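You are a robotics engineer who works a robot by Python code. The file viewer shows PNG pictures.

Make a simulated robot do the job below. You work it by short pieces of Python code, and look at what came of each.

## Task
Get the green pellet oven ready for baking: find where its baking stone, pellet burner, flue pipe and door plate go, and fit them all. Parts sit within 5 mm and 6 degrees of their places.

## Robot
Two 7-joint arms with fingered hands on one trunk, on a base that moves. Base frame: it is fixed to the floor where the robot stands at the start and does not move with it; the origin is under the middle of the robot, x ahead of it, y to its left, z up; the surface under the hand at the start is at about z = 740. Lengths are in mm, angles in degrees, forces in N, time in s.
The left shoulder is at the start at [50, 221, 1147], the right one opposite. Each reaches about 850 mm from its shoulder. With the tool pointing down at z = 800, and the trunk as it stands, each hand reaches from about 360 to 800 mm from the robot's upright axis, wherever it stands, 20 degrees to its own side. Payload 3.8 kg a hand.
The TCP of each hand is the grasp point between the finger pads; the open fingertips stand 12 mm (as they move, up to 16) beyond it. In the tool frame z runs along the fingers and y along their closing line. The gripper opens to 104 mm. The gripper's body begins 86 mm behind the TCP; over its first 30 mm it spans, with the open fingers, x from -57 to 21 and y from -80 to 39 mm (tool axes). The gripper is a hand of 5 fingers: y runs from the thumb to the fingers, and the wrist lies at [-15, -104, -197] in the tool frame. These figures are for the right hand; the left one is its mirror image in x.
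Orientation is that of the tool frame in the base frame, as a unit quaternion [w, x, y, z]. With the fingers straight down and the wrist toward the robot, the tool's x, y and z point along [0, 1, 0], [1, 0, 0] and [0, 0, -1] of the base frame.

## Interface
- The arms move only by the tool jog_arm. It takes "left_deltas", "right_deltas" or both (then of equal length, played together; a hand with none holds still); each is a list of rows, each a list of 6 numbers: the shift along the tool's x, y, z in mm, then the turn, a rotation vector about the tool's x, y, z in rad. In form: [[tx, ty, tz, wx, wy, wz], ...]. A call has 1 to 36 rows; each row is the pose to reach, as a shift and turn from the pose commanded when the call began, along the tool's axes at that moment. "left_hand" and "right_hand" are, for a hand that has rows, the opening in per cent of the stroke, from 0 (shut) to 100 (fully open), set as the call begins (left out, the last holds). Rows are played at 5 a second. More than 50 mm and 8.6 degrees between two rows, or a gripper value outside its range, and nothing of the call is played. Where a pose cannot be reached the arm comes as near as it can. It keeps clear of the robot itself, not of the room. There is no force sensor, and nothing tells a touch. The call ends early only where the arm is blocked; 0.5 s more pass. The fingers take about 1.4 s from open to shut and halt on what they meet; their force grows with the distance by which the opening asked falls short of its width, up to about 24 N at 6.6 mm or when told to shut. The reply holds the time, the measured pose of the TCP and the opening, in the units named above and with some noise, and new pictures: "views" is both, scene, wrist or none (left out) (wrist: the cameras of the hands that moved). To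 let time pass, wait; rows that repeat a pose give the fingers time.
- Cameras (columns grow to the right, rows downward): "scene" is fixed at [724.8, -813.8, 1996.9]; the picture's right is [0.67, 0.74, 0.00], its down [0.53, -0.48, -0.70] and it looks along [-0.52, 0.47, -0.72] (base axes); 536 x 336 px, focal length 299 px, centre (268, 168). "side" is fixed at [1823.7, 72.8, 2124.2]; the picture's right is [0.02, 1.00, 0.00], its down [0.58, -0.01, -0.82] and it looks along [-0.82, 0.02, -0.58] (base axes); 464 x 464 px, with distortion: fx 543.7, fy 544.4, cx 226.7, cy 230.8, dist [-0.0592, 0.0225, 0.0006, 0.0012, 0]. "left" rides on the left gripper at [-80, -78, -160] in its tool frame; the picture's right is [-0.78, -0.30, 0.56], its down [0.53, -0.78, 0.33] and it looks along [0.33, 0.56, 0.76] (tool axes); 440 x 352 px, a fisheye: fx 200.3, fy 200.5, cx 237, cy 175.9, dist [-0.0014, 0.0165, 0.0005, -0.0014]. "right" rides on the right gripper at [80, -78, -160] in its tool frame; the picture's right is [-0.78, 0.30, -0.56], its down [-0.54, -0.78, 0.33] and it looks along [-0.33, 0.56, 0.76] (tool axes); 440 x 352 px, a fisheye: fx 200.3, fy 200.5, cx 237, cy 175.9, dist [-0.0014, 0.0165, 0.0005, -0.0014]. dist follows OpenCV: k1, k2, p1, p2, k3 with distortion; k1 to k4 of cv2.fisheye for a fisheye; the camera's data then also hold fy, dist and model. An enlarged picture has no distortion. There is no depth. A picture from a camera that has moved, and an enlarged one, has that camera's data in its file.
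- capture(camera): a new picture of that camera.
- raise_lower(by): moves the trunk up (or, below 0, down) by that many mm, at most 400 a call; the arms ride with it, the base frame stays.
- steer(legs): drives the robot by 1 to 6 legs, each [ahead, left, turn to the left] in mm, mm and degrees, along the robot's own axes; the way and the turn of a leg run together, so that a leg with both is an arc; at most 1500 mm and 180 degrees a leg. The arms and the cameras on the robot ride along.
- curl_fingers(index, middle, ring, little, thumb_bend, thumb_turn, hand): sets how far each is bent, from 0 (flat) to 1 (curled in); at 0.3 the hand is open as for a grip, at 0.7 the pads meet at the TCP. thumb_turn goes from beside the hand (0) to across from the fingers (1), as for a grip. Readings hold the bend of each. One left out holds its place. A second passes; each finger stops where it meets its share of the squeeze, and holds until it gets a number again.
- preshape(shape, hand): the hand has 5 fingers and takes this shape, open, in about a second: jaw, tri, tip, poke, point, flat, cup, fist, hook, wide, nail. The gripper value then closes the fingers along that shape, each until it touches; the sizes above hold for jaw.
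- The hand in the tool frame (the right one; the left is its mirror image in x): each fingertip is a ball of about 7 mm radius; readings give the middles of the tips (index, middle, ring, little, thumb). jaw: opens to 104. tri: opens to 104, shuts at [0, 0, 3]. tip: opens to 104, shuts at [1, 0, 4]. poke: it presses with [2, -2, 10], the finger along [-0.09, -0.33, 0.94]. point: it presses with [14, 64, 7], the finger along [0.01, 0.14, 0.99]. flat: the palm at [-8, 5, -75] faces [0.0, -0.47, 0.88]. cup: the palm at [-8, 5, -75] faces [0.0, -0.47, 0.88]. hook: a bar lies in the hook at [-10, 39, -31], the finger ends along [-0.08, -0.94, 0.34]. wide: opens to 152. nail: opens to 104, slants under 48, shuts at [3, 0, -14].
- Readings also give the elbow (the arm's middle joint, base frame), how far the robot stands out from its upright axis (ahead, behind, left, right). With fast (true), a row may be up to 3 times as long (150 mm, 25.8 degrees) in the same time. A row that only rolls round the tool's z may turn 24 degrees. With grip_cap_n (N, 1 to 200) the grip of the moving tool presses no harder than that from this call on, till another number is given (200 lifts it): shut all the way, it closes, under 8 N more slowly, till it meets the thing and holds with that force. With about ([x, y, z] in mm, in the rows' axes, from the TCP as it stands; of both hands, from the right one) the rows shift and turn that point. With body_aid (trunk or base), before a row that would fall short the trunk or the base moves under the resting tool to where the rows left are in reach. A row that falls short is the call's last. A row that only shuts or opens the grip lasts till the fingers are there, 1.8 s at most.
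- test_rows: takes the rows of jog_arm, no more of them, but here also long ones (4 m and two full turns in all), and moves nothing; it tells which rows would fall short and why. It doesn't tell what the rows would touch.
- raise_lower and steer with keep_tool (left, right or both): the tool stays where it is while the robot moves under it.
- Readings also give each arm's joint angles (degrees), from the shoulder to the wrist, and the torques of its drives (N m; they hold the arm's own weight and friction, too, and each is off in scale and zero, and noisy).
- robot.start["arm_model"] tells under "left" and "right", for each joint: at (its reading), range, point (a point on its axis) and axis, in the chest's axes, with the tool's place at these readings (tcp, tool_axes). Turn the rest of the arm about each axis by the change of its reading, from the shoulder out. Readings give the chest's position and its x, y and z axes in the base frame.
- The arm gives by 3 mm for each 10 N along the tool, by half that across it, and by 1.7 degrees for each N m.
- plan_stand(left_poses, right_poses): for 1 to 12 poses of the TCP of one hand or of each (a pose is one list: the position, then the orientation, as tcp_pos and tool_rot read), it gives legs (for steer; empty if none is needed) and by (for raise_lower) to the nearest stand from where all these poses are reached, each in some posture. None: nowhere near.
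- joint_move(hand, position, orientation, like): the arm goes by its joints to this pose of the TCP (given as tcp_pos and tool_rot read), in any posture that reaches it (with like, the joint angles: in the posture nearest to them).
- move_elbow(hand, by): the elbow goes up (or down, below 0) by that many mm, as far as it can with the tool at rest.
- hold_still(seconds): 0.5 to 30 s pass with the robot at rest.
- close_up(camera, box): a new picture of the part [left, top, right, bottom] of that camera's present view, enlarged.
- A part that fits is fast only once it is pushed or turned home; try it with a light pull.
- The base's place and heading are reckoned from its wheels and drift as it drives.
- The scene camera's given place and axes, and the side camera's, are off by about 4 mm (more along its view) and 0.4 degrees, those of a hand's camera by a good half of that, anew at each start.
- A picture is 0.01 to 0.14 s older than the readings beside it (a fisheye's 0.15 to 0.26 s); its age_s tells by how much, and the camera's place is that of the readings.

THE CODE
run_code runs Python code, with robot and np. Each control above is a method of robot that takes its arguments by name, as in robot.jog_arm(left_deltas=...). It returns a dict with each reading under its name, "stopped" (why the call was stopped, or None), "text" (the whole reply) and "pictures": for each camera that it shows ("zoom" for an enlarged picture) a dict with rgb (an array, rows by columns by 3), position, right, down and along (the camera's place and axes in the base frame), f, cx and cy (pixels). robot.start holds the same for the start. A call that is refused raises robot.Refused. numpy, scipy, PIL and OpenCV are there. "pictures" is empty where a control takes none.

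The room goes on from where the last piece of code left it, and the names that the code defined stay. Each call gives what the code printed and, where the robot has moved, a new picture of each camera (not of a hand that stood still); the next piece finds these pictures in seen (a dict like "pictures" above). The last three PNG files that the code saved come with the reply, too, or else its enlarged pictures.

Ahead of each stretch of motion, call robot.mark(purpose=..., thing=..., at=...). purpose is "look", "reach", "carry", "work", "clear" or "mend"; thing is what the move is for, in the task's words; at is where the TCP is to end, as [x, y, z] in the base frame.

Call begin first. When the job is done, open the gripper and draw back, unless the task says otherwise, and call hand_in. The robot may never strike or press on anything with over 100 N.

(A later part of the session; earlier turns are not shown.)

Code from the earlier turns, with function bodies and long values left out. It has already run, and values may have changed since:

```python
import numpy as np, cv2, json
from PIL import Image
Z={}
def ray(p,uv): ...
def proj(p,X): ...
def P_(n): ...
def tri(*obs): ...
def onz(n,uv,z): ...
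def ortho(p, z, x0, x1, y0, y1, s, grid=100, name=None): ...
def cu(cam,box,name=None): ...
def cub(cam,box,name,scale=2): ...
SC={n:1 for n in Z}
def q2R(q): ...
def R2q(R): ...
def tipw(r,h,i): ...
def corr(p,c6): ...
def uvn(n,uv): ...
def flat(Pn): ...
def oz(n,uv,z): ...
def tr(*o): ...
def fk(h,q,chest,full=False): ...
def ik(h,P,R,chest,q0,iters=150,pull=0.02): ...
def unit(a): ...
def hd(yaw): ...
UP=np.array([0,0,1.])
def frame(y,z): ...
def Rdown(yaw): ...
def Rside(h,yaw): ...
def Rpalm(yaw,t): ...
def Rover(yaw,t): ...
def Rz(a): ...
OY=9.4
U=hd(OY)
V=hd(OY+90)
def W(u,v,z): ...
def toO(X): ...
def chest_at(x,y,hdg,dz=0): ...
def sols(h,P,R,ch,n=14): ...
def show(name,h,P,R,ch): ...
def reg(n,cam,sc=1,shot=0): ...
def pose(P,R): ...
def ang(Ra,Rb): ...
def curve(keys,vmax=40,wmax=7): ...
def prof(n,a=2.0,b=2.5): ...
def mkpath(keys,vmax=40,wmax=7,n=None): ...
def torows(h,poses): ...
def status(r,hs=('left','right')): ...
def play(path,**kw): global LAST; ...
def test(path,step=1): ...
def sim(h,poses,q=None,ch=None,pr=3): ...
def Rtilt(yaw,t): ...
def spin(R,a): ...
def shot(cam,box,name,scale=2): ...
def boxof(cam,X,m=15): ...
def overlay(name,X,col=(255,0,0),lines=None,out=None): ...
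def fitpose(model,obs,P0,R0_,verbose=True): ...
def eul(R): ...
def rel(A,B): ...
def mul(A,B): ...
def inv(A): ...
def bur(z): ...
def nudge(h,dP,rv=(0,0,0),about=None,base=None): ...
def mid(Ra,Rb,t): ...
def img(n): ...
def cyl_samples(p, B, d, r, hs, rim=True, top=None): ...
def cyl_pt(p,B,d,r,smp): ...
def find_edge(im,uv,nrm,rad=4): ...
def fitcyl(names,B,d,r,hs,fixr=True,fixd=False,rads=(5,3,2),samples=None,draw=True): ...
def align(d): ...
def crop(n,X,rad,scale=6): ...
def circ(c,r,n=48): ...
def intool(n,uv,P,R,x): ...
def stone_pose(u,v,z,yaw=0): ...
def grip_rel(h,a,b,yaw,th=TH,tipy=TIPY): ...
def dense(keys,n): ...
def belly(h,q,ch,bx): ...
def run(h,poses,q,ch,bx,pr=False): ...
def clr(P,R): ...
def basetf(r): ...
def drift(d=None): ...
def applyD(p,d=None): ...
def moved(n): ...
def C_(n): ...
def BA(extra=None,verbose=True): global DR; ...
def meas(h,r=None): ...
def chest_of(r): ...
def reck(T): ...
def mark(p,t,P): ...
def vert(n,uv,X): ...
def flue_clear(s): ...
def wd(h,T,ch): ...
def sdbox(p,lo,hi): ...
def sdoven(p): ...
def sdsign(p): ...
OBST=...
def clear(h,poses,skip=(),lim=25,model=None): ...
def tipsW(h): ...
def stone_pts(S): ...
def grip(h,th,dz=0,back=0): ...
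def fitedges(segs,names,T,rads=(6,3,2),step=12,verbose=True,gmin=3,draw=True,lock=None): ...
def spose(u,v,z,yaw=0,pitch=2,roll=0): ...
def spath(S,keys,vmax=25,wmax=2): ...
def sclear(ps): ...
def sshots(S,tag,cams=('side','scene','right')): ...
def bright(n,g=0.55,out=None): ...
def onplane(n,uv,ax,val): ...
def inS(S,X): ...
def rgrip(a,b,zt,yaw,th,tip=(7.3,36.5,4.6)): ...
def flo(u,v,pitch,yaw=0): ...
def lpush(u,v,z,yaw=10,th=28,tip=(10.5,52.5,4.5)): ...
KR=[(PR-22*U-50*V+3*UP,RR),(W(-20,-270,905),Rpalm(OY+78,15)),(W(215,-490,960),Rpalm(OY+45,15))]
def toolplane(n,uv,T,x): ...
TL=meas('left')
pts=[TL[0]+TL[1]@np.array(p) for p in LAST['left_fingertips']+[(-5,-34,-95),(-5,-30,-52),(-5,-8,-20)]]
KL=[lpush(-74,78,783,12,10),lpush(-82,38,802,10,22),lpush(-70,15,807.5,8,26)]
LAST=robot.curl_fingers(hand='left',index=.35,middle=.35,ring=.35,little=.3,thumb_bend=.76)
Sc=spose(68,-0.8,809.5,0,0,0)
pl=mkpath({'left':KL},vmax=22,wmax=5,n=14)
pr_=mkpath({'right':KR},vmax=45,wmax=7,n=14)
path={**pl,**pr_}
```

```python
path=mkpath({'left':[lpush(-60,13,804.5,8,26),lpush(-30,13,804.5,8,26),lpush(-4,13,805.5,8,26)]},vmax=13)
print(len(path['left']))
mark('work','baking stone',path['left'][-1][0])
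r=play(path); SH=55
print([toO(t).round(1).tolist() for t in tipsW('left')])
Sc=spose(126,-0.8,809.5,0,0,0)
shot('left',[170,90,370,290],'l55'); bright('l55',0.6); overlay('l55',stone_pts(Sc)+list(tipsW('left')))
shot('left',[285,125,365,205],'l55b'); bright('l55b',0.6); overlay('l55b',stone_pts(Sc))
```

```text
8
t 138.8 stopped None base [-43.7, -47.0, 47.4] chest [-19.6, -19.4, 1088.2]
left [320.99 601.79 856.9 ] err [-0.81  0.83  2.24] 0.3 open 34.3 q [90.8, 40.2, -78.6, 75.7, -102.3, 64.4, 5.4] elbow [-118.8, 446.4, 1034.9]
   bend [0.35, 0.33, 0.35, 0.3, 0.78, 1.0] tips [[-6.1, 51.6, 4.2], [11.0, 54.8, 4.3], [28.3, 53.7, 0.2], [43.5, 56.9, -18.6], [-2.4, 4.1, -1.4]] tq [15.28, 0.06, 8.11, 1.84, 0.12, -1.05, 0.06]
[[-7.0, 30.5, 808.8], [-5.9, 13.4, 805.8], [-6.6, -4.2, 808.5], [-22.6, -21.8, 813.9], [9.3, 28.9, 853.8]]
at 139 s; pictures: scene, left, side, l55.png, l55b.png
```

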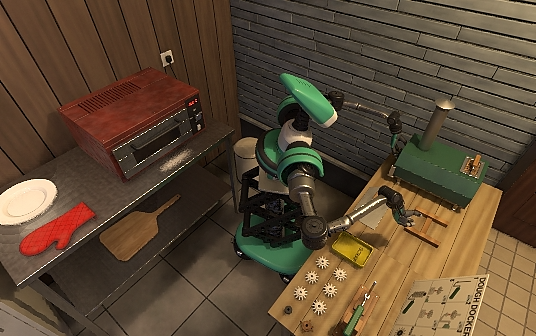

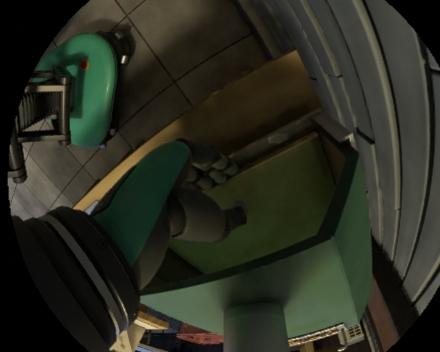

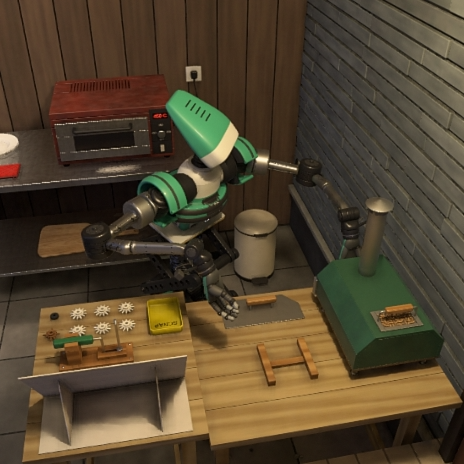

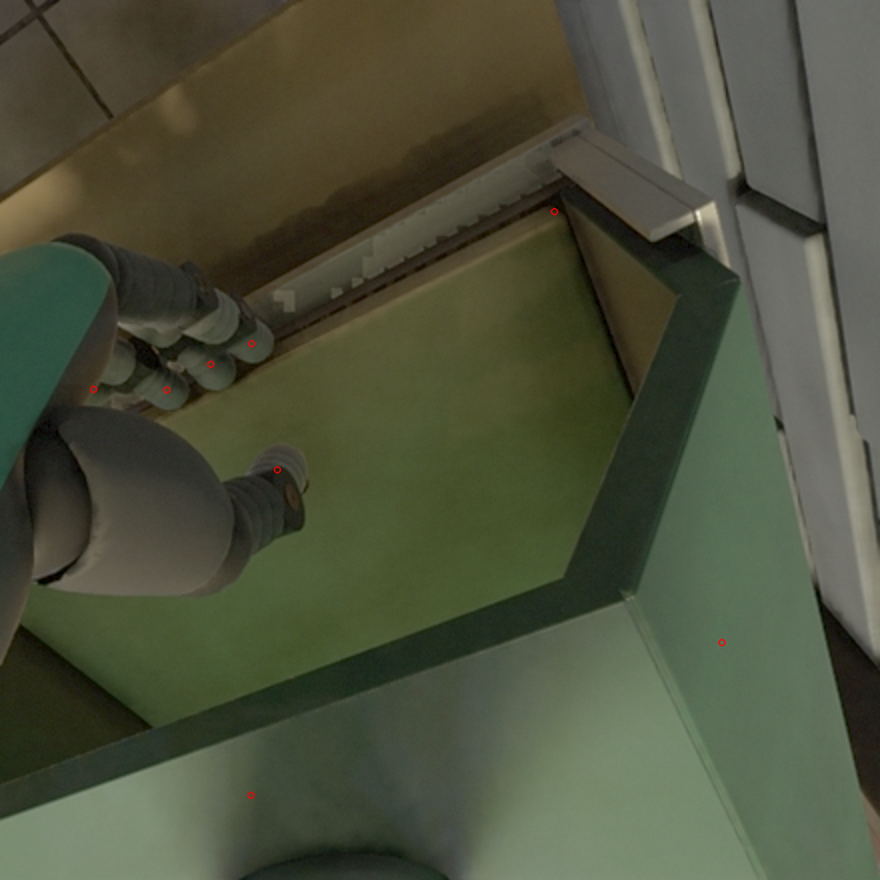

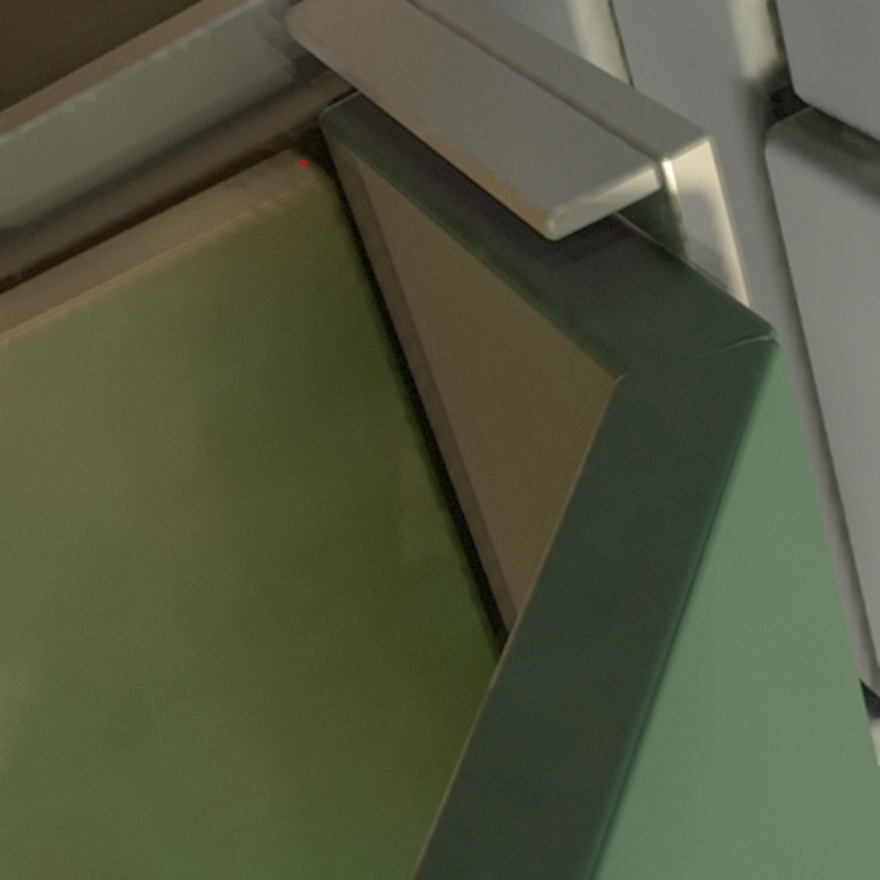

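```python
for nm,uv in (('wall corner',(322,118)),('stone bottom corner',(290,150)),('stone bottom',(5,288)),('floor front',(5,276))): print(nm,onplane('l55b',uv,2,799.5))
print('stone top',onplane('l55b',(318,176),2,809.5),onplane('l55b',(5,340),2,809.5))
bright('l54',0.4,'l54x'); im=Image.open('l54x.png').crop((200,500,700,780)).resize((1500,840),Image.BICUBIC); im.save('l54x.png')
bright('l53',0.4,'l53x')
p=robot.capture(camera='left')['pictures']['left']
shot('left',[170,150,250,230],'l55c'); bright('l55c',0.5)
```

```text
wall corner [  2.94 136.46 799.5 ]
stone bottom corner [  4.77 131.86 799.5 ]
stone bottom [  3.19  94.91 799.5 ]
floor front [  1.67  95.58 799.5 ]
stone top [  4.06 131.64 809.5 ] [  4.18  91.98 809.5 ]
at 139 s; pictures: l54x.png, l53x.png, l55c.png
```

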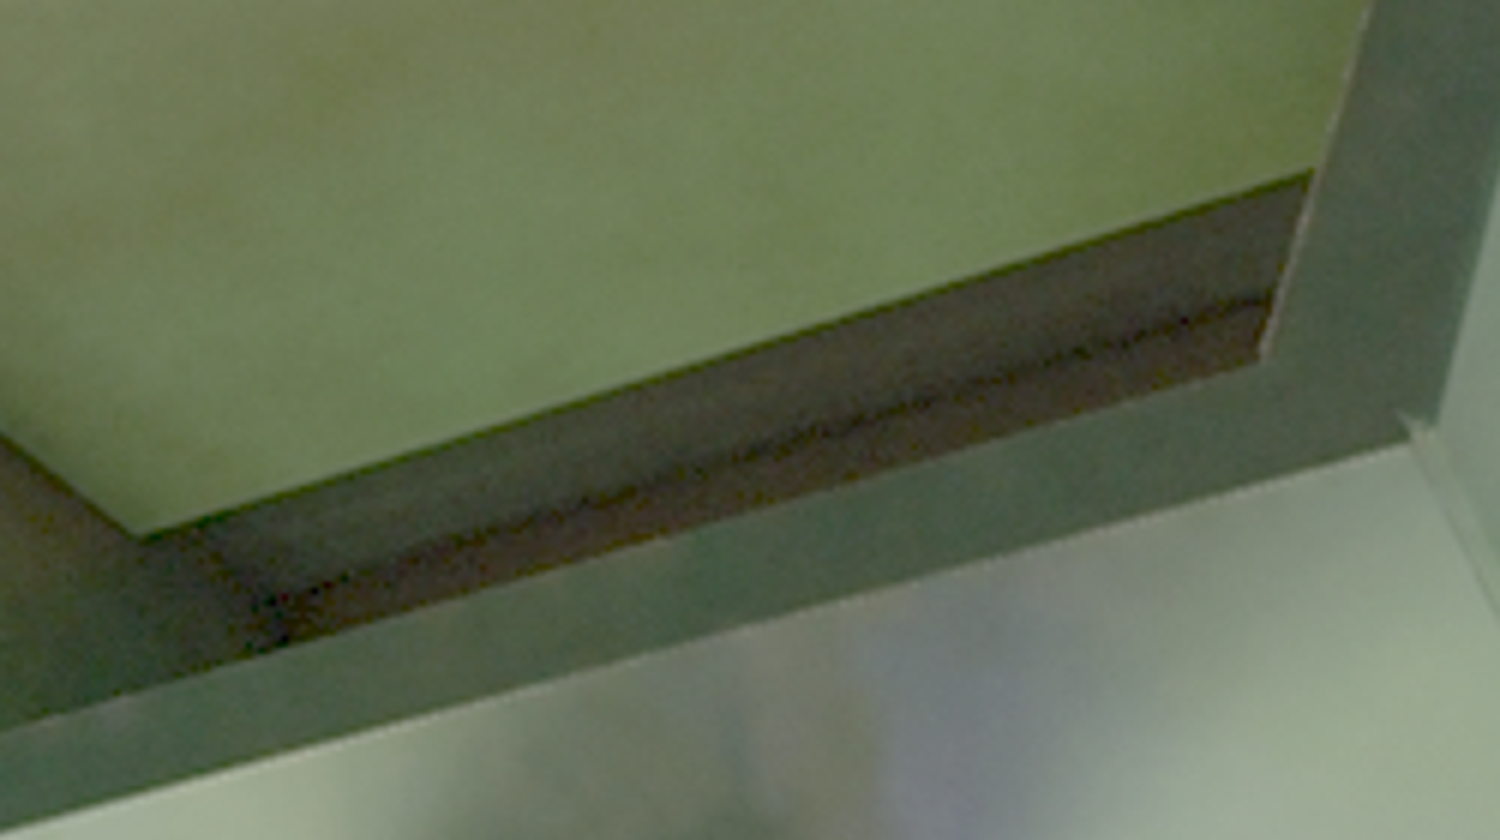

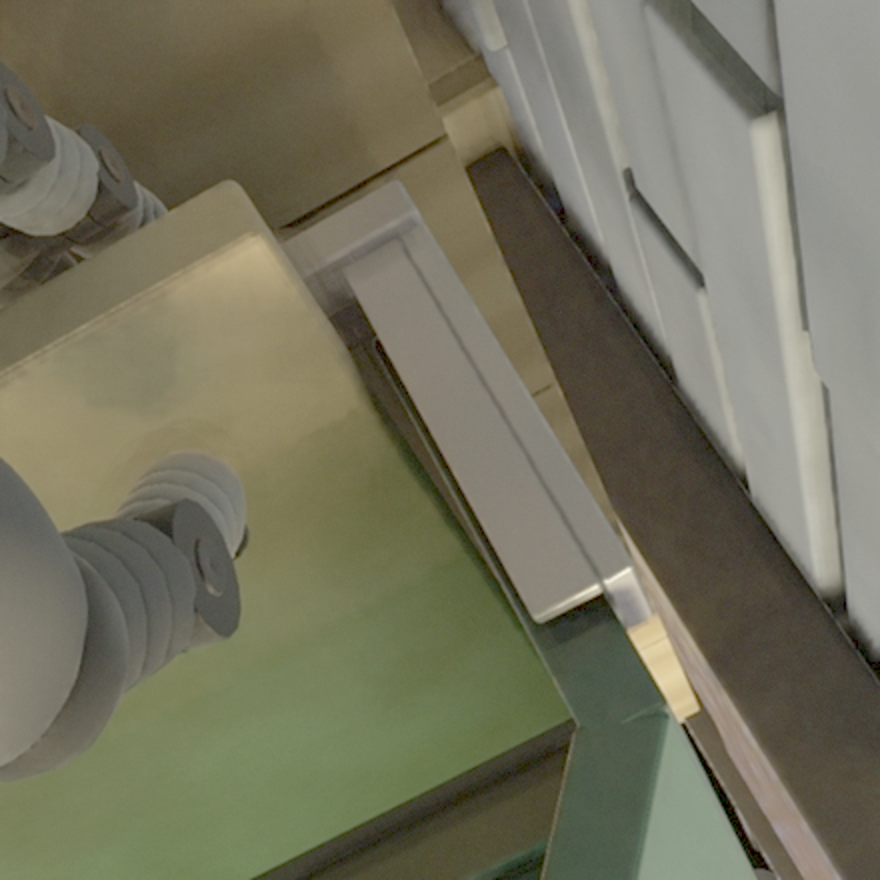

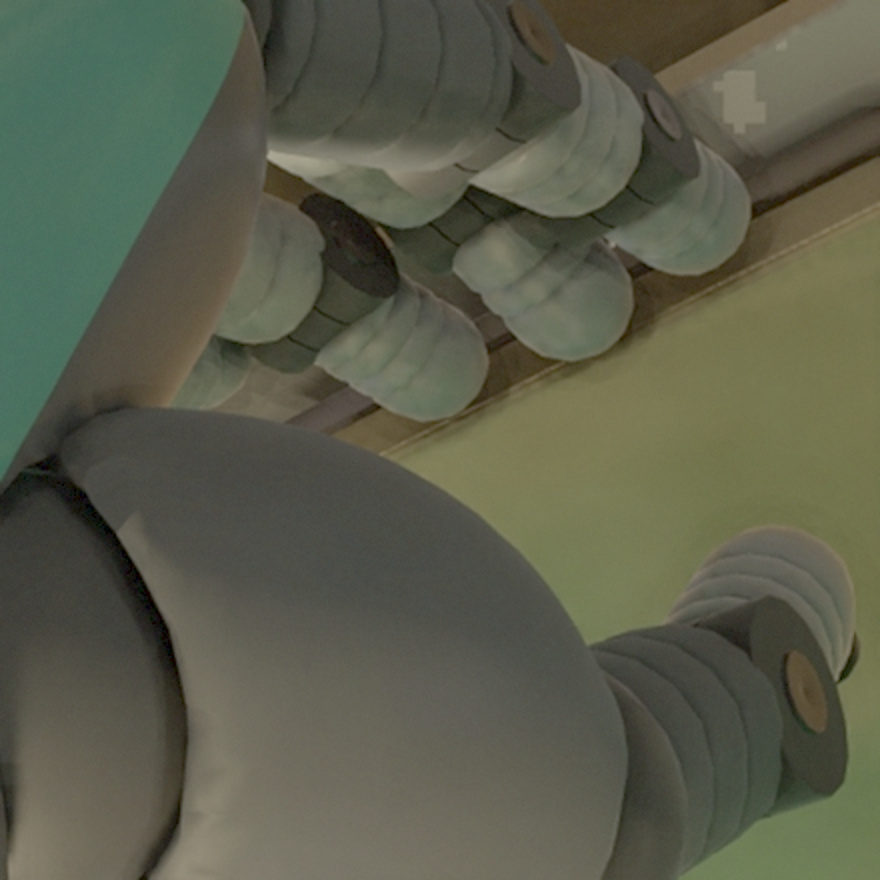

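```python
f=lambda x,y:(200+x/3,500+y/3)
print('ridge',[onplane('l54',f(*p),2,799.5) for p in ((270,605),(800,435),(1260,298))])
print('stone far',[onplane('l54',f(*p),2,809.5) for p in ((140,541),(800,335),(1310,176))])
print('stone near',[onplane('l54',p,2,809.5) for p in ((546,141),(176,323))])
path={'left':[lpush(u,13,805.5,8,26) for u in (-2,0.5,2)]}
r=play(path); SH=56
print([toO(t).round(1).tolist() for t in tipsW('left')])
shot('left',[285,125,365,205],'l56b'); bright('l56b',0.55)
shot('left',[170,150,250,230],'l56c'); bright('l56c',0.5)
```

```text
ridge [array([ 256.56, -141.07,  799.5 ]), array([252.7 , -12.99, 799.5 ]), array([253.66,  81.23, 799.5 ])]
stone far [array([ 194.92, -136.92,  809.5 ]), array([196.37,   5.87, 809.5 ]), array([197.37,  99.04, 809.5 ])]
stone near [array([-54.34, 129.96, 809.5 ]), array([-56.45, -10.75, 809.5 ])]
t 139.9 stopped None base [-43.8, -47.0, 47.4] chest [-19.9, -17.5, 1088.6]
left [324.18 601.56 853.2 ] err [-3.53 -0.38 -1.46] 0.66 open 34.3 q [90.9, 39.0, -78.8, 74.3, -102.2, 64.8, 5.0] elbow [-112.4, 447.3, 1035.0]
   bend [0.35, 0.35, 0.35, 0.3, 0.78, 1.0] tips [[-6.1, 51.6, 4.2], [10.0, 53.3, 2.1], [28.3, 53.7, 0.2], [43.5, 56.9, -18.6], [-2.4, 4.1, -1.4]] tq [18.97, -1.35, 10.83, 2.31, 0.42, -2.41, -0.03]
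[[-4.3, 29.7, 805.2], [-4.6, 13.4, 804.6], [-3.9, -5.0, 805.0], [-19.8, -22.6, 810.5], [12.4, 28.2, 850.2]]
at 140 s; pictures: scene, left, side, l56b.png, l56c.png
```

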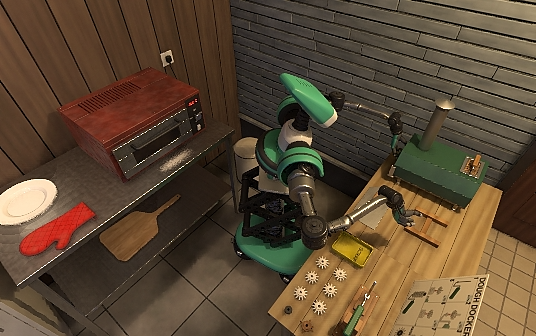

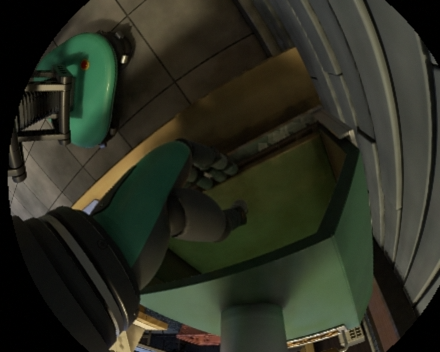

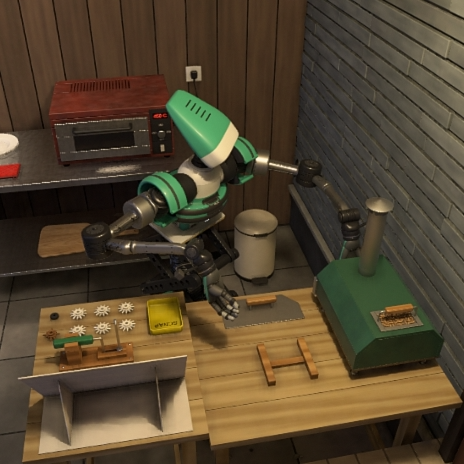

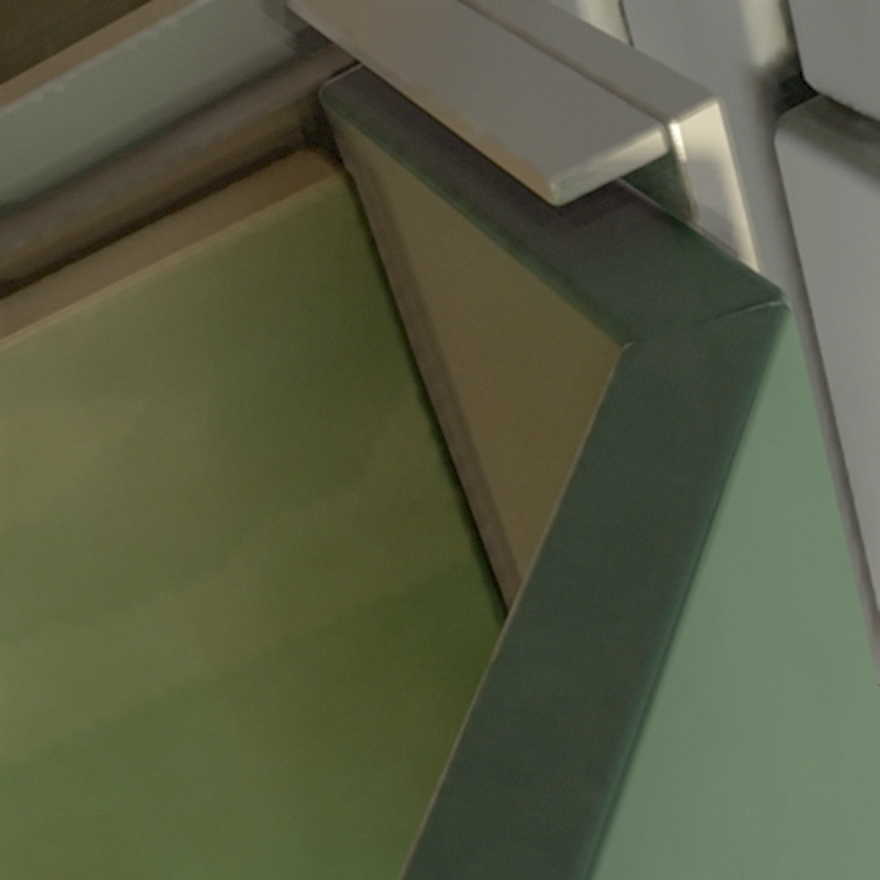

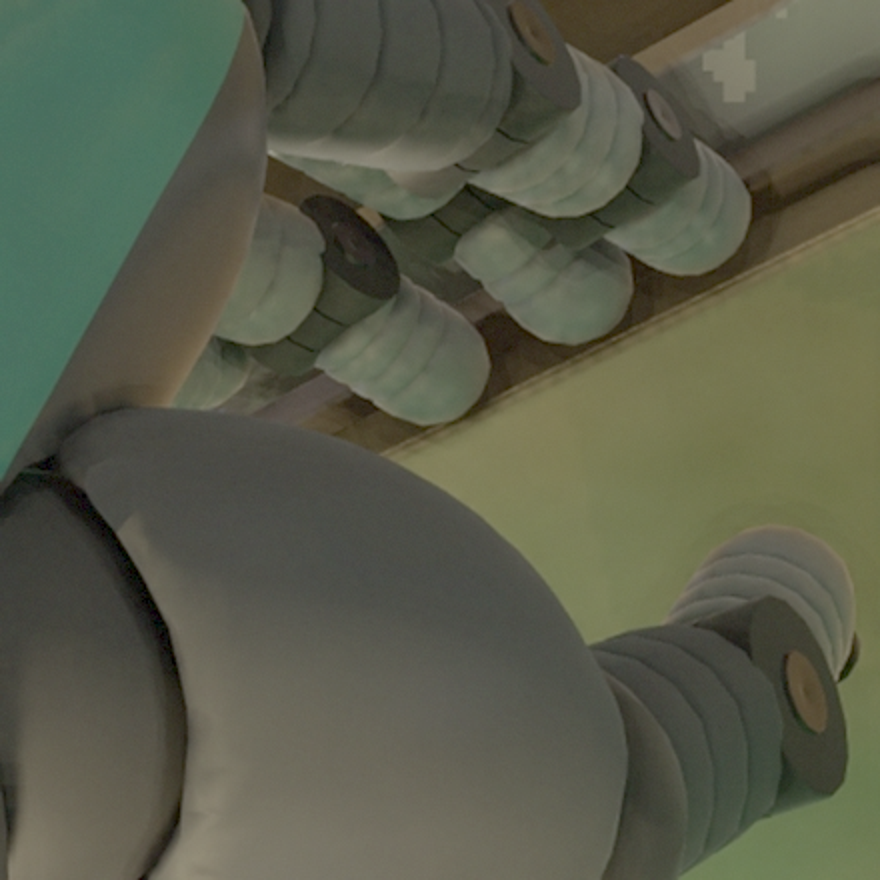

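```python
for nm,uv in (('wall corner',(320,92)),('stone bottom corner',(305,148)),('stone bottom',(5,298)),('floor front',(5,248))): print(nm,onplane('l56b',uv,2,799.5))
DP={'BL':(77.7,-206.4),'BR':(78.6,-495.2),'SR':(-0.9,-496),'TR':(-58.6,-446.4),'TL':(-58.6,-255.9),'SL':(-1.1,-205.7)}
dp=[W(u,v,743) for u,v in DP.values()]
hb=[W(u,v,z) for z in (773,793) for u,v in ((12,-404),(32,-404),(32,-299),(12,-299))]
HL=[(0,1),(1,2),(2,3),(3,0),(4,5),(5,6),(6,7),(7,4),(0,4),(1,5),(2,6),(3,7)]
shot('side',[238,280,288,330],'s56'); overlay('s56',hb)
shot('side',[218,260,310,352],'s56b'); overlay('s56b',dp)
shot('right',[315,105,395,185],'r56'); bright('r56',0.7); overlay('r56',dp+hb)
```

```text
wall corner [  0.64 137.11 799.5 ]
stone bottom corner [  6.35 133.4  799.5 ]
stone bottom [  5.41  94.71 799.5 ]
floor front [ -0.81  97.42 799.5 ]
at 140 s; pictures: s56.png, s56b.png, r56.png
```

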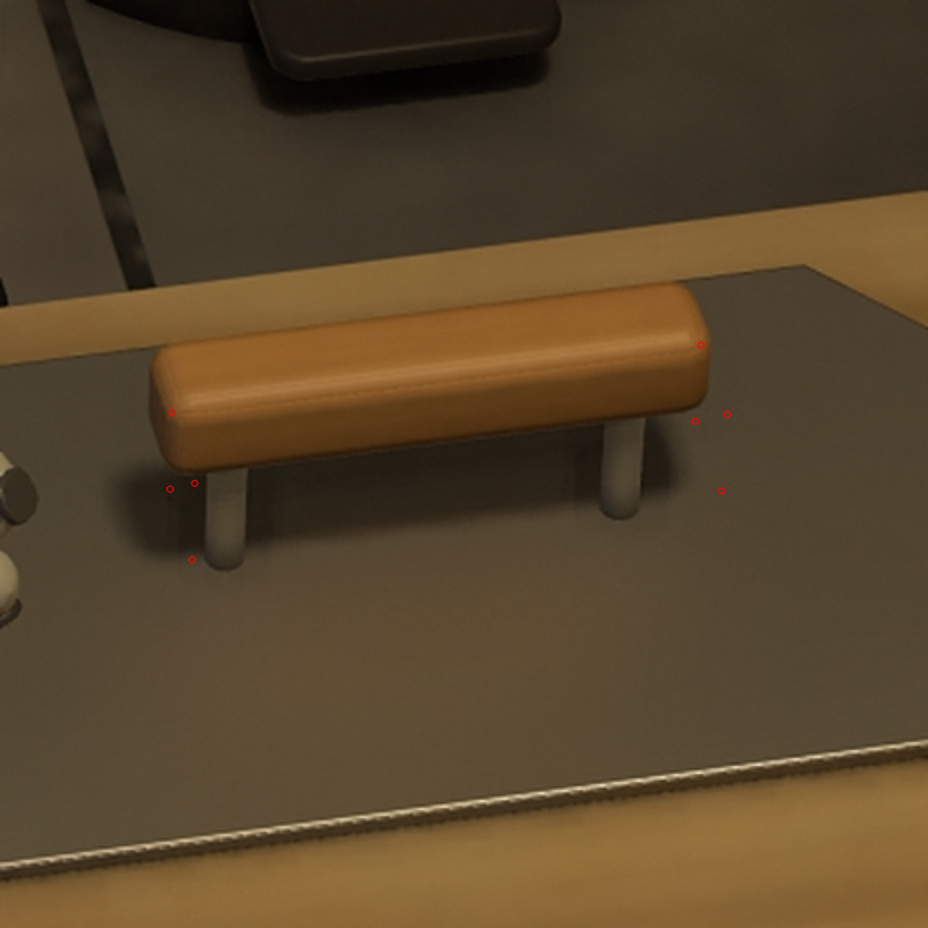

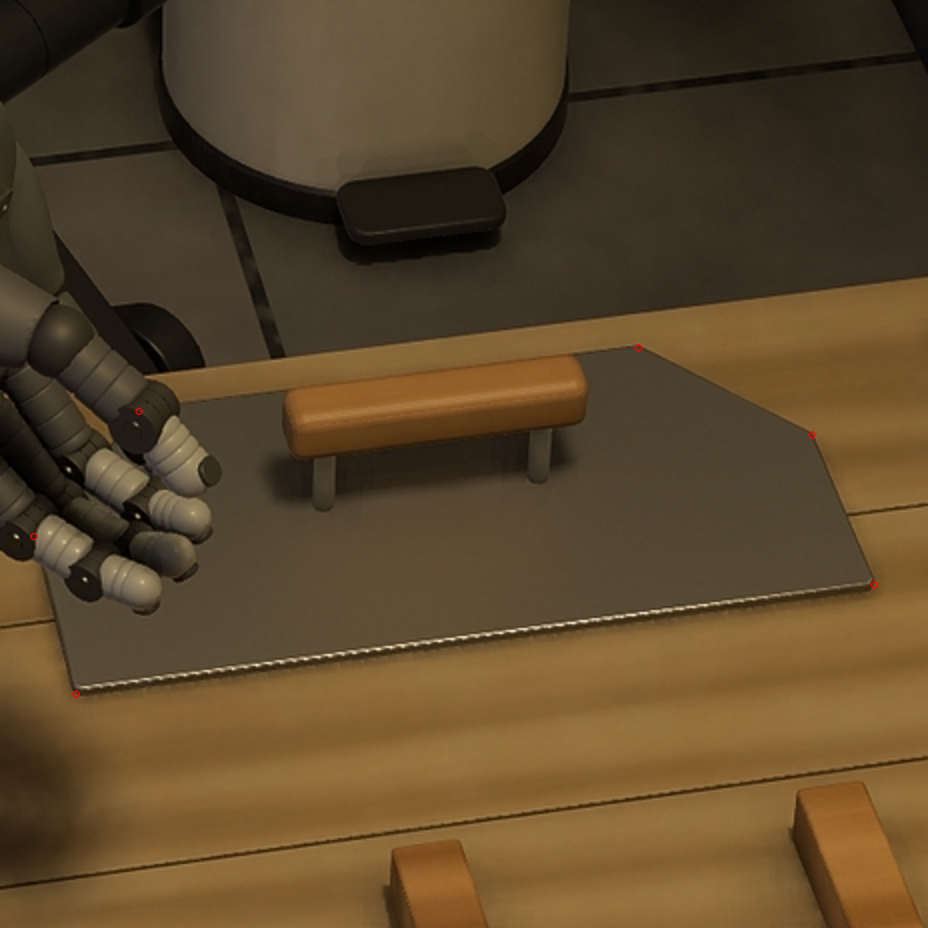

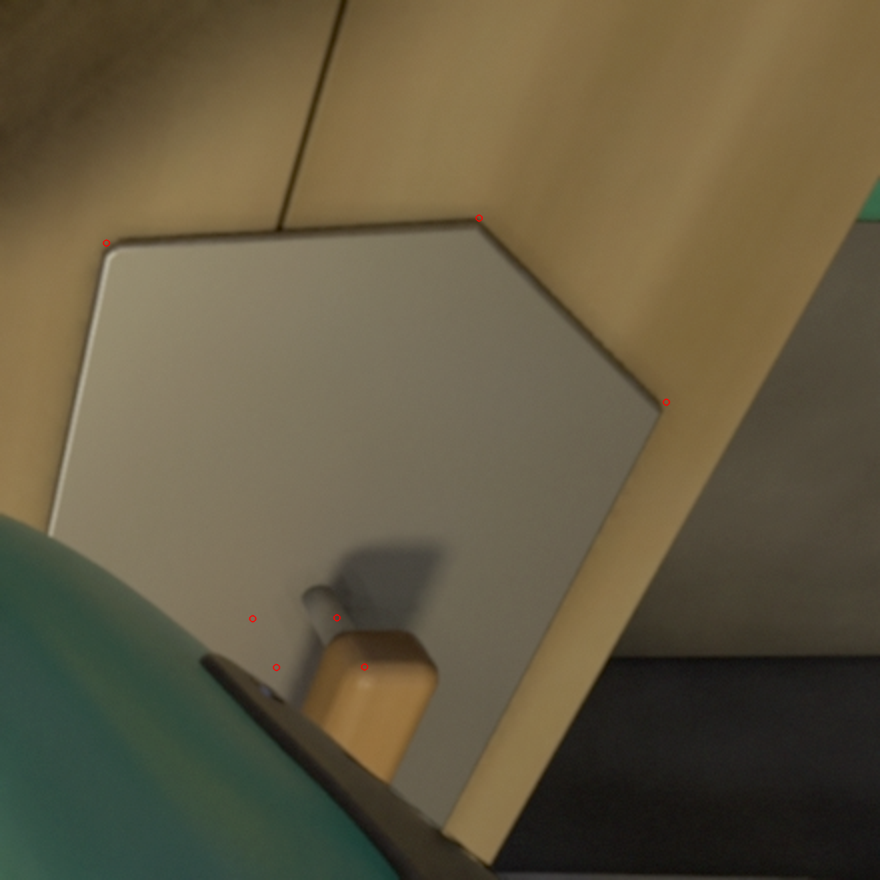

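```python
print('posts',onplane('s56',(224,559),2,743),onplane('s56',(620,508),2,743),onplane('r56',(318,598),2,743))
u0=(onplane('s56',(224,559),2,743)[0]+onplane('s56',(620,508),2,743)[0])/2
for du in (8,9,10,11):
    print(du,'front-bottom',onplane('s56',(440,443),0,u0+du)[2].round(1),'front-top crease',onplane('s56',(440,378),0,u0+du)[2].round(1),'back-top',onplane('s56',(430,313),0,u0-du)[2].round(1))
print('ends',onplane('s56',(160,410),0,u0),onplane('s56',(703,345),0,u0))
for z in (785,788,791,794): print(z,onplane('r56',(349,675),2,z),onplane('r56',(438,675),2,z))
def rbox(c,h,r,n=6):
    pts=[]
    for sx in (-1,1):
        for sy in (-1,1):
            for sz in (-1,1):
                for a in np.linspace(0,np.pi/2,n):
                    for b in np.linspace(0,np.pi/2,n):
                        d=np.array([np.cos(a)*np.cos(b),np.sin(a)*np.cos(b),np.sin(b)])
                        pts.append(np.array(c)+np.array([sx,sy,sz])*(np.array(h)-r+r*d))
    return np.array(pts)
def hull(n,X,out=None):
    uv=(proj(C_(n),np.array(X))+.5)*SC[n]-.5; H=cv2.convexHull((uv*8).astype(np.int32))
    im=np.array(Image.open((out or n)+'.png').convert('RGB')); cv2.polylines(im,[H],True,(0,255,255),1,cv2.LINE_AA,3); Image.fromarray(im).save((out or n)+'.png')
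print([n for n in Z if n[0] in 'c'][-14:])
```

```text
posts [   2.48 -390.31  743.  ] [   2.65 -310.22  743.  ] [   2.83 -387.65  743.  ]
8 front-bottom 774.4 front-top crease 791.6 back-top 793.9
9 front-bottom 775.4 front-top crease 792.6 back-top 793.0
10 front-bottom 776.4 front-top crease 793.5 back-top 792.0
11 front-bottom 777.3 front-top crease 794.5 back-top 791.1
ends [   2.57 -404.13  785.01] [   2.57 -295.52  783.83]
785 [  10.16 -394.55  785.  ] [ -10.36 -394.44  785.  ]
788 [  11.83 -397.07  788.  ] [  -8.49 -396.96  788.  ]
791 [  13.5  -399.59  791.  ] [  -6.61 -399.48  791.  ]
794 [  15.17 -402.11  794.  ] [  -4.73 -402.    794.  ]
['c33', 'c37', 'c38', 'c39', 'c40', 'c43', 'c45', 'c47', 'c48', 'c49', 'c52', 'c52b', 'c52c', 'c54']
at 140 s; pictures: none, as the robot has not moved
```

```python
HC=np.array([2.7,-350.2,784.3]); HB=rbox(HC,(10,55,10),4.5)
hw=[W(*p) for p in HB]
shot('side',[238,280,288,330],'s56'); hull('s56',hw)
shot('right',[335,150,375,190],'r56'); bright('r56',0.7); hull('r56',hw)
bright('c49',0.8); print(proj(C_('c47'),np.array([W(*HC)]))*2); bright('c47',0.8); hull('c47',hw); Image.open('c47.png').crop((450,500,700,672)).resize((1000,688),Image.BICUBIC).save('c47x.png')
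bright('r56',0.7); hull('r56',hw); bright('s56',1); hull('s56',hw)
```

```text
[[562.23 607.93]]
at 140 s; pictures: c47x.png, r56.png, s56.png
```

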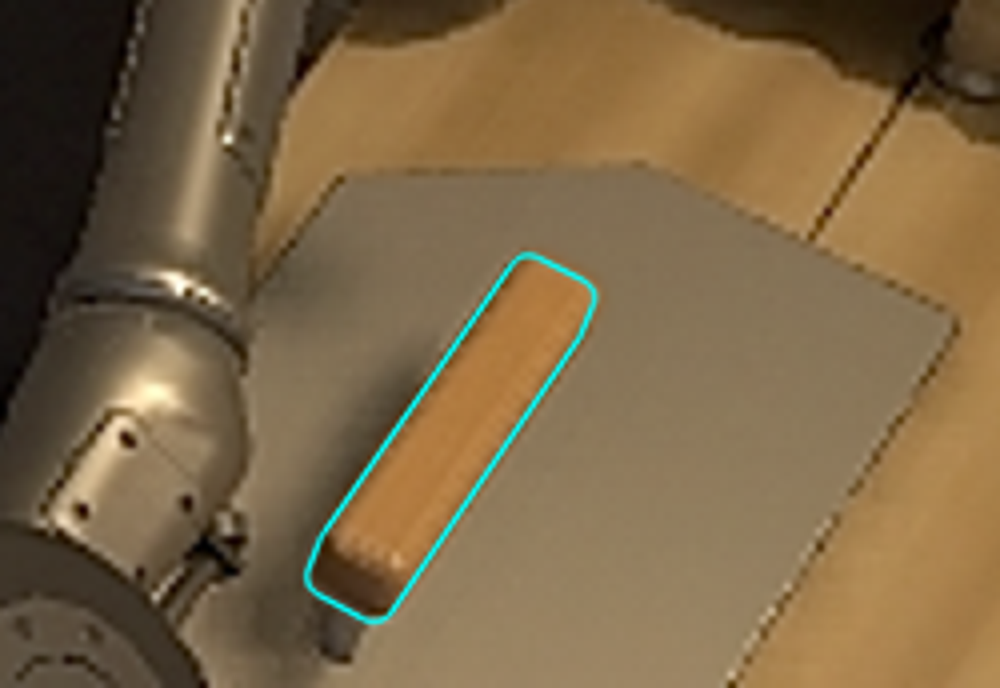

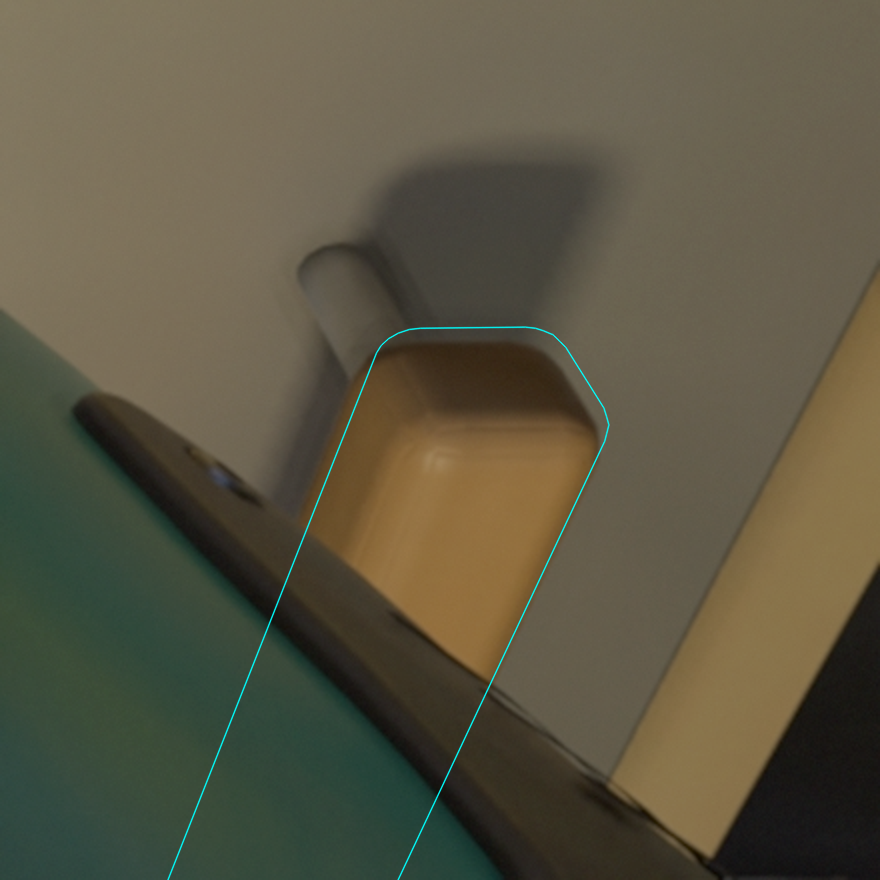

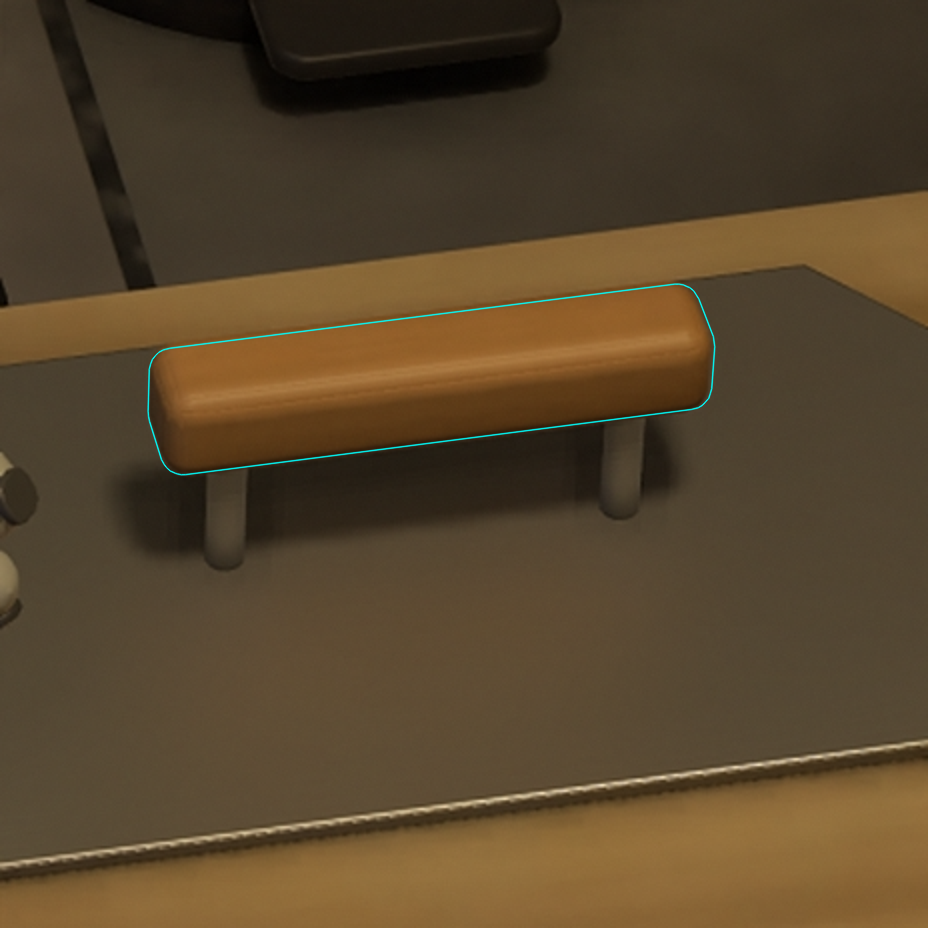

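```python
HC=np.array([2.7,-350.2,784.5])
OBST['handle']=lambda p:sdbox(p,(-7.3,-405.2,774.5),(12.7,-295.2,794.5))
OBST.pop('stone',None)
def LP(u,v,z,psi,th,pt=(6,0,2)):
    R=Rpalm(OY+psi,th); return W(u,v,z)-R@np.array(pt,float),R
# door frame: origin handle centre, x = into the oven (-n), y = left, z = up (when fitted)
D0=(W(*HC),np.column_stack([-UP,-V,-U])); print(np.linalg.det(D0[1]))
DM={k:inv(D0)[0]+inv(D0)[1]@W(u,v,743) for k,(u,v) in DP.items()}; print(DM)
Tg=LP(*HC,-180,83); GD=rel(Tg,D0)
K1=LP(-95,5,860,-5,28)
KA=[K1,LP(-115,-160,895,-80,55),LP(-30,-320,875,-163,79),LP(HC[0]-4,HC[1],HC[2]+55,-180,83),Tg]
pa=mkpath({'left':KA},vmax=45,wmax=8)['left']; print(len(pa))
q=sim('left',pa,pr=2); clear('left',pa,lim=40)
KC=[LP(HC[0]-3,HC[1],HC[2]+30,-180,83),LP(-40,-320,870,-150,78),LP(-130,-200,920,-85,45),LP(-130,-60,940,-25,5),LP(-75,-1,945,0,-7),LP(-46,-1,940,0,-7),LP(-46,-1,866,0,-7)]
L,c=curve([Tg]+KC,35,6); pc=[c(t) for t in np.linspace(0,1,int(L)+1)]; print(L)
q2=sim('left',pc,q=q,pr=3); clear('left',pc[3:],lim=40,skip=('handle','door'))
def doorpts(D,n=8):
    c=[DM[k] for k in ('BL','BR','SR','TR','TL','SL')]
    return np.array([D[0]+D[1]@(c[i]+(c[(i+1)%6]-c[i])*t) for i in range(6) for t in np.linspace(0,1,n,endpoint=False)])
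for i,T in enumerate(pc):
    X=np.array([toO(p) for p in doorpts(mul(T,GD))])
    print(i,{k:round(min(OBST[k](p) for p in X)) for k in ('oven','guide','table','flue')},'u',X[:,0].min().round(),'trunk',np.hypot(X[:,0]+453,X[:,1]+553).min().round(),'rhand',np.linalg.norm(X-[170,-530,940],axis=1).min().round()) if i%2==0 else 0
```

```text
1.0
{'BL': array([  41.5, -143.8,  -75. ]), 'BR': array([ 41.5, 145. , -75.9]), 'SR': array([ 41.5, 145.8,   3.6]), 'TR': array([41.5, 96.2, 61.3]), 'TL': array([ 41.5, -94.3,  61.3]), 'SL': array([  41.5, -144.5,    3.8])}
29
0 [315. 599. 855.] [  91.   41.  -79.   77. -101.   64.    4.] [-121.  449. 1036.] 
2 [236. 581. 859.] [ 88.  57. -78.  93. -95.  65.  -4.] [-203.  448. 1041.] 
4 [217. 543. 867.] [ 90.  60. -78.  97. -91.  72. -17.] [-214.  446. 1049.] 
6 [218. 511. 875.] [ 95.  56. -80.  97. -90.  80. -28.] [-196.  450. 1059.] 
8 [221. 480. 884.] [100.  52. -84.  97. -88.  86. -38.] [-173.  454. 1074.] 
10 [224. 447. 891.] [107.  47. -91.  97. -85.  89. -48.] [-149.  454. 1097.] 
12 [229. 411. 896.] [113.  42. -97.  98. -83.  90. -58.] [-126.  450. 1120.] 
14 [238. 375. 896.] [ 116.   39. -100.  101.  -84.   87.  -67.] [-108.  446. 1132.] 
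16 [254. 344. 895.] [ 117.   34. -101.  103.  -87.   85.  -76.] [ -84.  439. 1140.] 
18 [273. 318. 892.] [ 117.   29. -100.  104.  -92.   83.  -84.] [ -60.  431. 1143.] 
20 [295. 292. 888.] [ 117.   24. -100.  104.  -97.   79.  -93.] [ -37.  422. 1143.] 
22 [320. 266. 882.] [ 116.   19. -100.  104. -102.   75. -103.] [ -16.  413. 1139.] 
24 [347. 239. 873.] [ 114.   16. -100.  102. -106.   69. -114.] [   2.  404. 1129.] 
26 [372. 222. 826.] [ 108.   12. -103.   98. -111.   59. -123.] [  19.  396. 1101.] 
28 [374. 222. 786.] [ 104.   11. -105.   96. -116.   56. -122.] [  24.  393. 1081.] 
left {'oven': (-20.1, 'thumb', 0), 'sill': (10.9, 'mDIP', 0), 'flue': (33.6, 'thumb', 0), 'handle': (9.1, 'thumb', 28), 'door': (28.5, 'tip', 28), 'table': (31.5, 'tip', 28)}
37.91779568062598
0 [374. 222. 786.] [ 104.   11. -105.   96. -116.   56. -122.] [  24.  394. 1080.] 
3 [353. 230. 852.] [ 111.   14. -101.  102. -110.   68. -111.] [  10.  400. 1117.] 
6 [329. 247. 872.] [ 114.   15. -100.  103. -106.   77.  -96.] [   3.  402. 1133.] 
9 [298. 270. 890.] [117.  21. -99. 104. -96.  82. -86.] [ -22.  414. 1145.] 
12 [269. 296. 903.] [118.  28. -99. 104. -86.  84. -78.] [ -56.  428. 1149.] 
15 [243. 324. 913.] [ 118.   36. -100.  104.  -78.   85.  -71.] [ -97.  441. 1144.] 
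18 [221. 361. 922.] [117.  45. -99. 102. -72.  86. -65.] [-139.  449. 1133.] 
21 [209. 399. 929.] [113.  54. -95. 102. -68.  82. -59.] [-186.  451. 1113.] 
24 [201. 433. 934.] [107.  64. -90. 104. -65.  74. -53.] [-233.  443. 1091.] 
27 [196. 467. 937.] [ 99.  72. -86. 107. -63.  62. -48.] [-273.  429. 1075.] 
30 [195. 507. 941.] [ 93.  78. -83. 110. -62.  46. -41.] [-301.  415. 1068.] 
33 [213. 547. 944.] [ 89.  78. -83. 112. -79.  29. -19.] [-302.  414. 1063.] 
36 [265. 570. 902.] [ 84.  67. -84. 103. -97.  21.  -3.] [-251.  435. 1038.] 
37 [265. 570. 866.] [ 80.  65. -85. 101. -99.  17.  -4.] [-246.  434. 1026.] 
left {'oven': (33.0, 'tip', 34), 'sill': (32.0, 'mDIP', 34)}
0 {'oven': 77, 'guide': 74, 'table': 3, 'flue': 175} u -59.0 trunk 409.0 rhand 220.0
2 {'oven': 46, 'guide': 43, 'table': 58, 'flue': 165} u -82.0 trunk 405.0 rhand 175.0
4 {'oven': 26, 'guide': 21, 'table': 73, 'flue': 160} u -114.0 trunk 412.0 rhand 171.0
6 {'oven': 53, 'guide': 37, 'table': 82, 'flue': 175} u -144.0 trunk 409.0 rhand 185.0
8 {'oven': 80, 'guide': 66, 'table': 88, 'flue': 206} u -172.0 trunk 394.0 rhand 202.0
10 {'oven': 94, 'guide': 80, 'table': 92, 'flue': 227} u -200.0 trunk 374.0 rhand 218.0
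12 {'oven': 91, 'guide': 82, 'table': 95, 'flue': 227} u -231.0 trunk 359.0 rhand 242.0
14 {'oven': 74, 'guide': 66, 'table': 97, 'flue': 206} u -253.0 trunk 351.0 rhand 274.0
16 {'oven': 44, 'guide': 38, 'table': 99, 'flue': 169} u -268.0 trunk 351.0 rhand 304.0
18 {'oven': -1, 'guide': -6, 'table': 101, 'flue': 131} u -277.0 trunk 360.0 rhand 335.0
20 {'oven': -5, 'guide': 7, 'table': 103, 'flue': 101} u -279.0 trunk 363.0 rhand 372.0
22 {'oven': -6, 'guide': 44, 'table': 105, 'flue': 83} u -270.0 trunk 370.0 rhand 411.0
24 {'oven': -2, 'guide': 84, 'table': 108, 'flue': 70} u -252.0 trunk 383.0 rhand 442.0
26 {'oven': 8, 'guide': 105, 'table': 111, 'flue': 59} u -227.0 trunk 403.0 rhand 453.0
28 {'oven': 21, 'guide': 104, 'table': 114, 'flue': 72} u -195.0 trunk 430.0 rhand 459.0
30 {'oven': 35, 'guide': 71, 'table': 118, 'flue': 93} u -156.0 trunk 464.0 rhand 454.0
32 {'oven': 46, 'guide': 45, 'table': 124, 'flue': 107} u -106.0 trunk 513.0 rhand 443.0
34 {'oven': 37, 'guide': 22, 'table': 129, 'flue': 85} u -37.0 trunk 581.0 rhand 436.0
36 {'oven': 5, 'guide': -9, 'table': 86, 'flue': 53} u -5.0 trunk 606.0 rhand 424.0
at 140 s; pictures: none, as the robot has not moved
```

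```python
K1=LP(-120,5,850,-3,24)
path=mkpath({'left':[K1]},vmax=40,wmax=7); print(len(path['left']))
mark('clear','baking stone',K1[0])
r=play(path); SH=57
Sc=spose(130,-0.3,809.5,0,0,0)
shot('left',[150,150,350,350],'l57'); bright('l57',0.5); print(overlay('l57',stone_pts(Sc)))
shot('left',boxof('left',[W(255,-130,810),W(255,130,810),W(200,0,810)],8),'l57b'); bright('l57b',0.4); overlay('l57b',stone_pts(Sc))
shot('left',boxof('left',[W(0,152,860),W(-15,152,785),W(20,110,810)],8),'l57c'); bright('l57c',0.55)
```

```text
6
t 141.5 stopped None base [-43.7, -46.9, 47.4] chest [-18.5, -19.0, 1088.3]
left [189.55 562.41 853.3 ] err [-1.66 -1.79  2.49] 0.15 open 34.2 q [83.1, 68.6, -75.1, 103.9, -94.3, 59.7, -7.0] elbow [-264.0, 430.8, 1040.2]
   bend [0.35, 0.35, 0.35, 0.3, 0.78, 1.0] tips [[-6.1, 51.6, 4.2], [11.2, 52.1, 4.3], [28.3, 53.7, 0.2], [43.5, 56.9, -18.6], [-2.4, 4.1, -1.4]] tq [11.97, 3.62, 8.99, 1.18, 0.24, -0.46, -0.02]
[[785.65 130.46]
 [924.45 357.78]
 [556.92 494.5 ]
 [333.77 375.88]]
at 142 s; pictures: scene, left, side, l57.png, l57b.png, l57c.png
```

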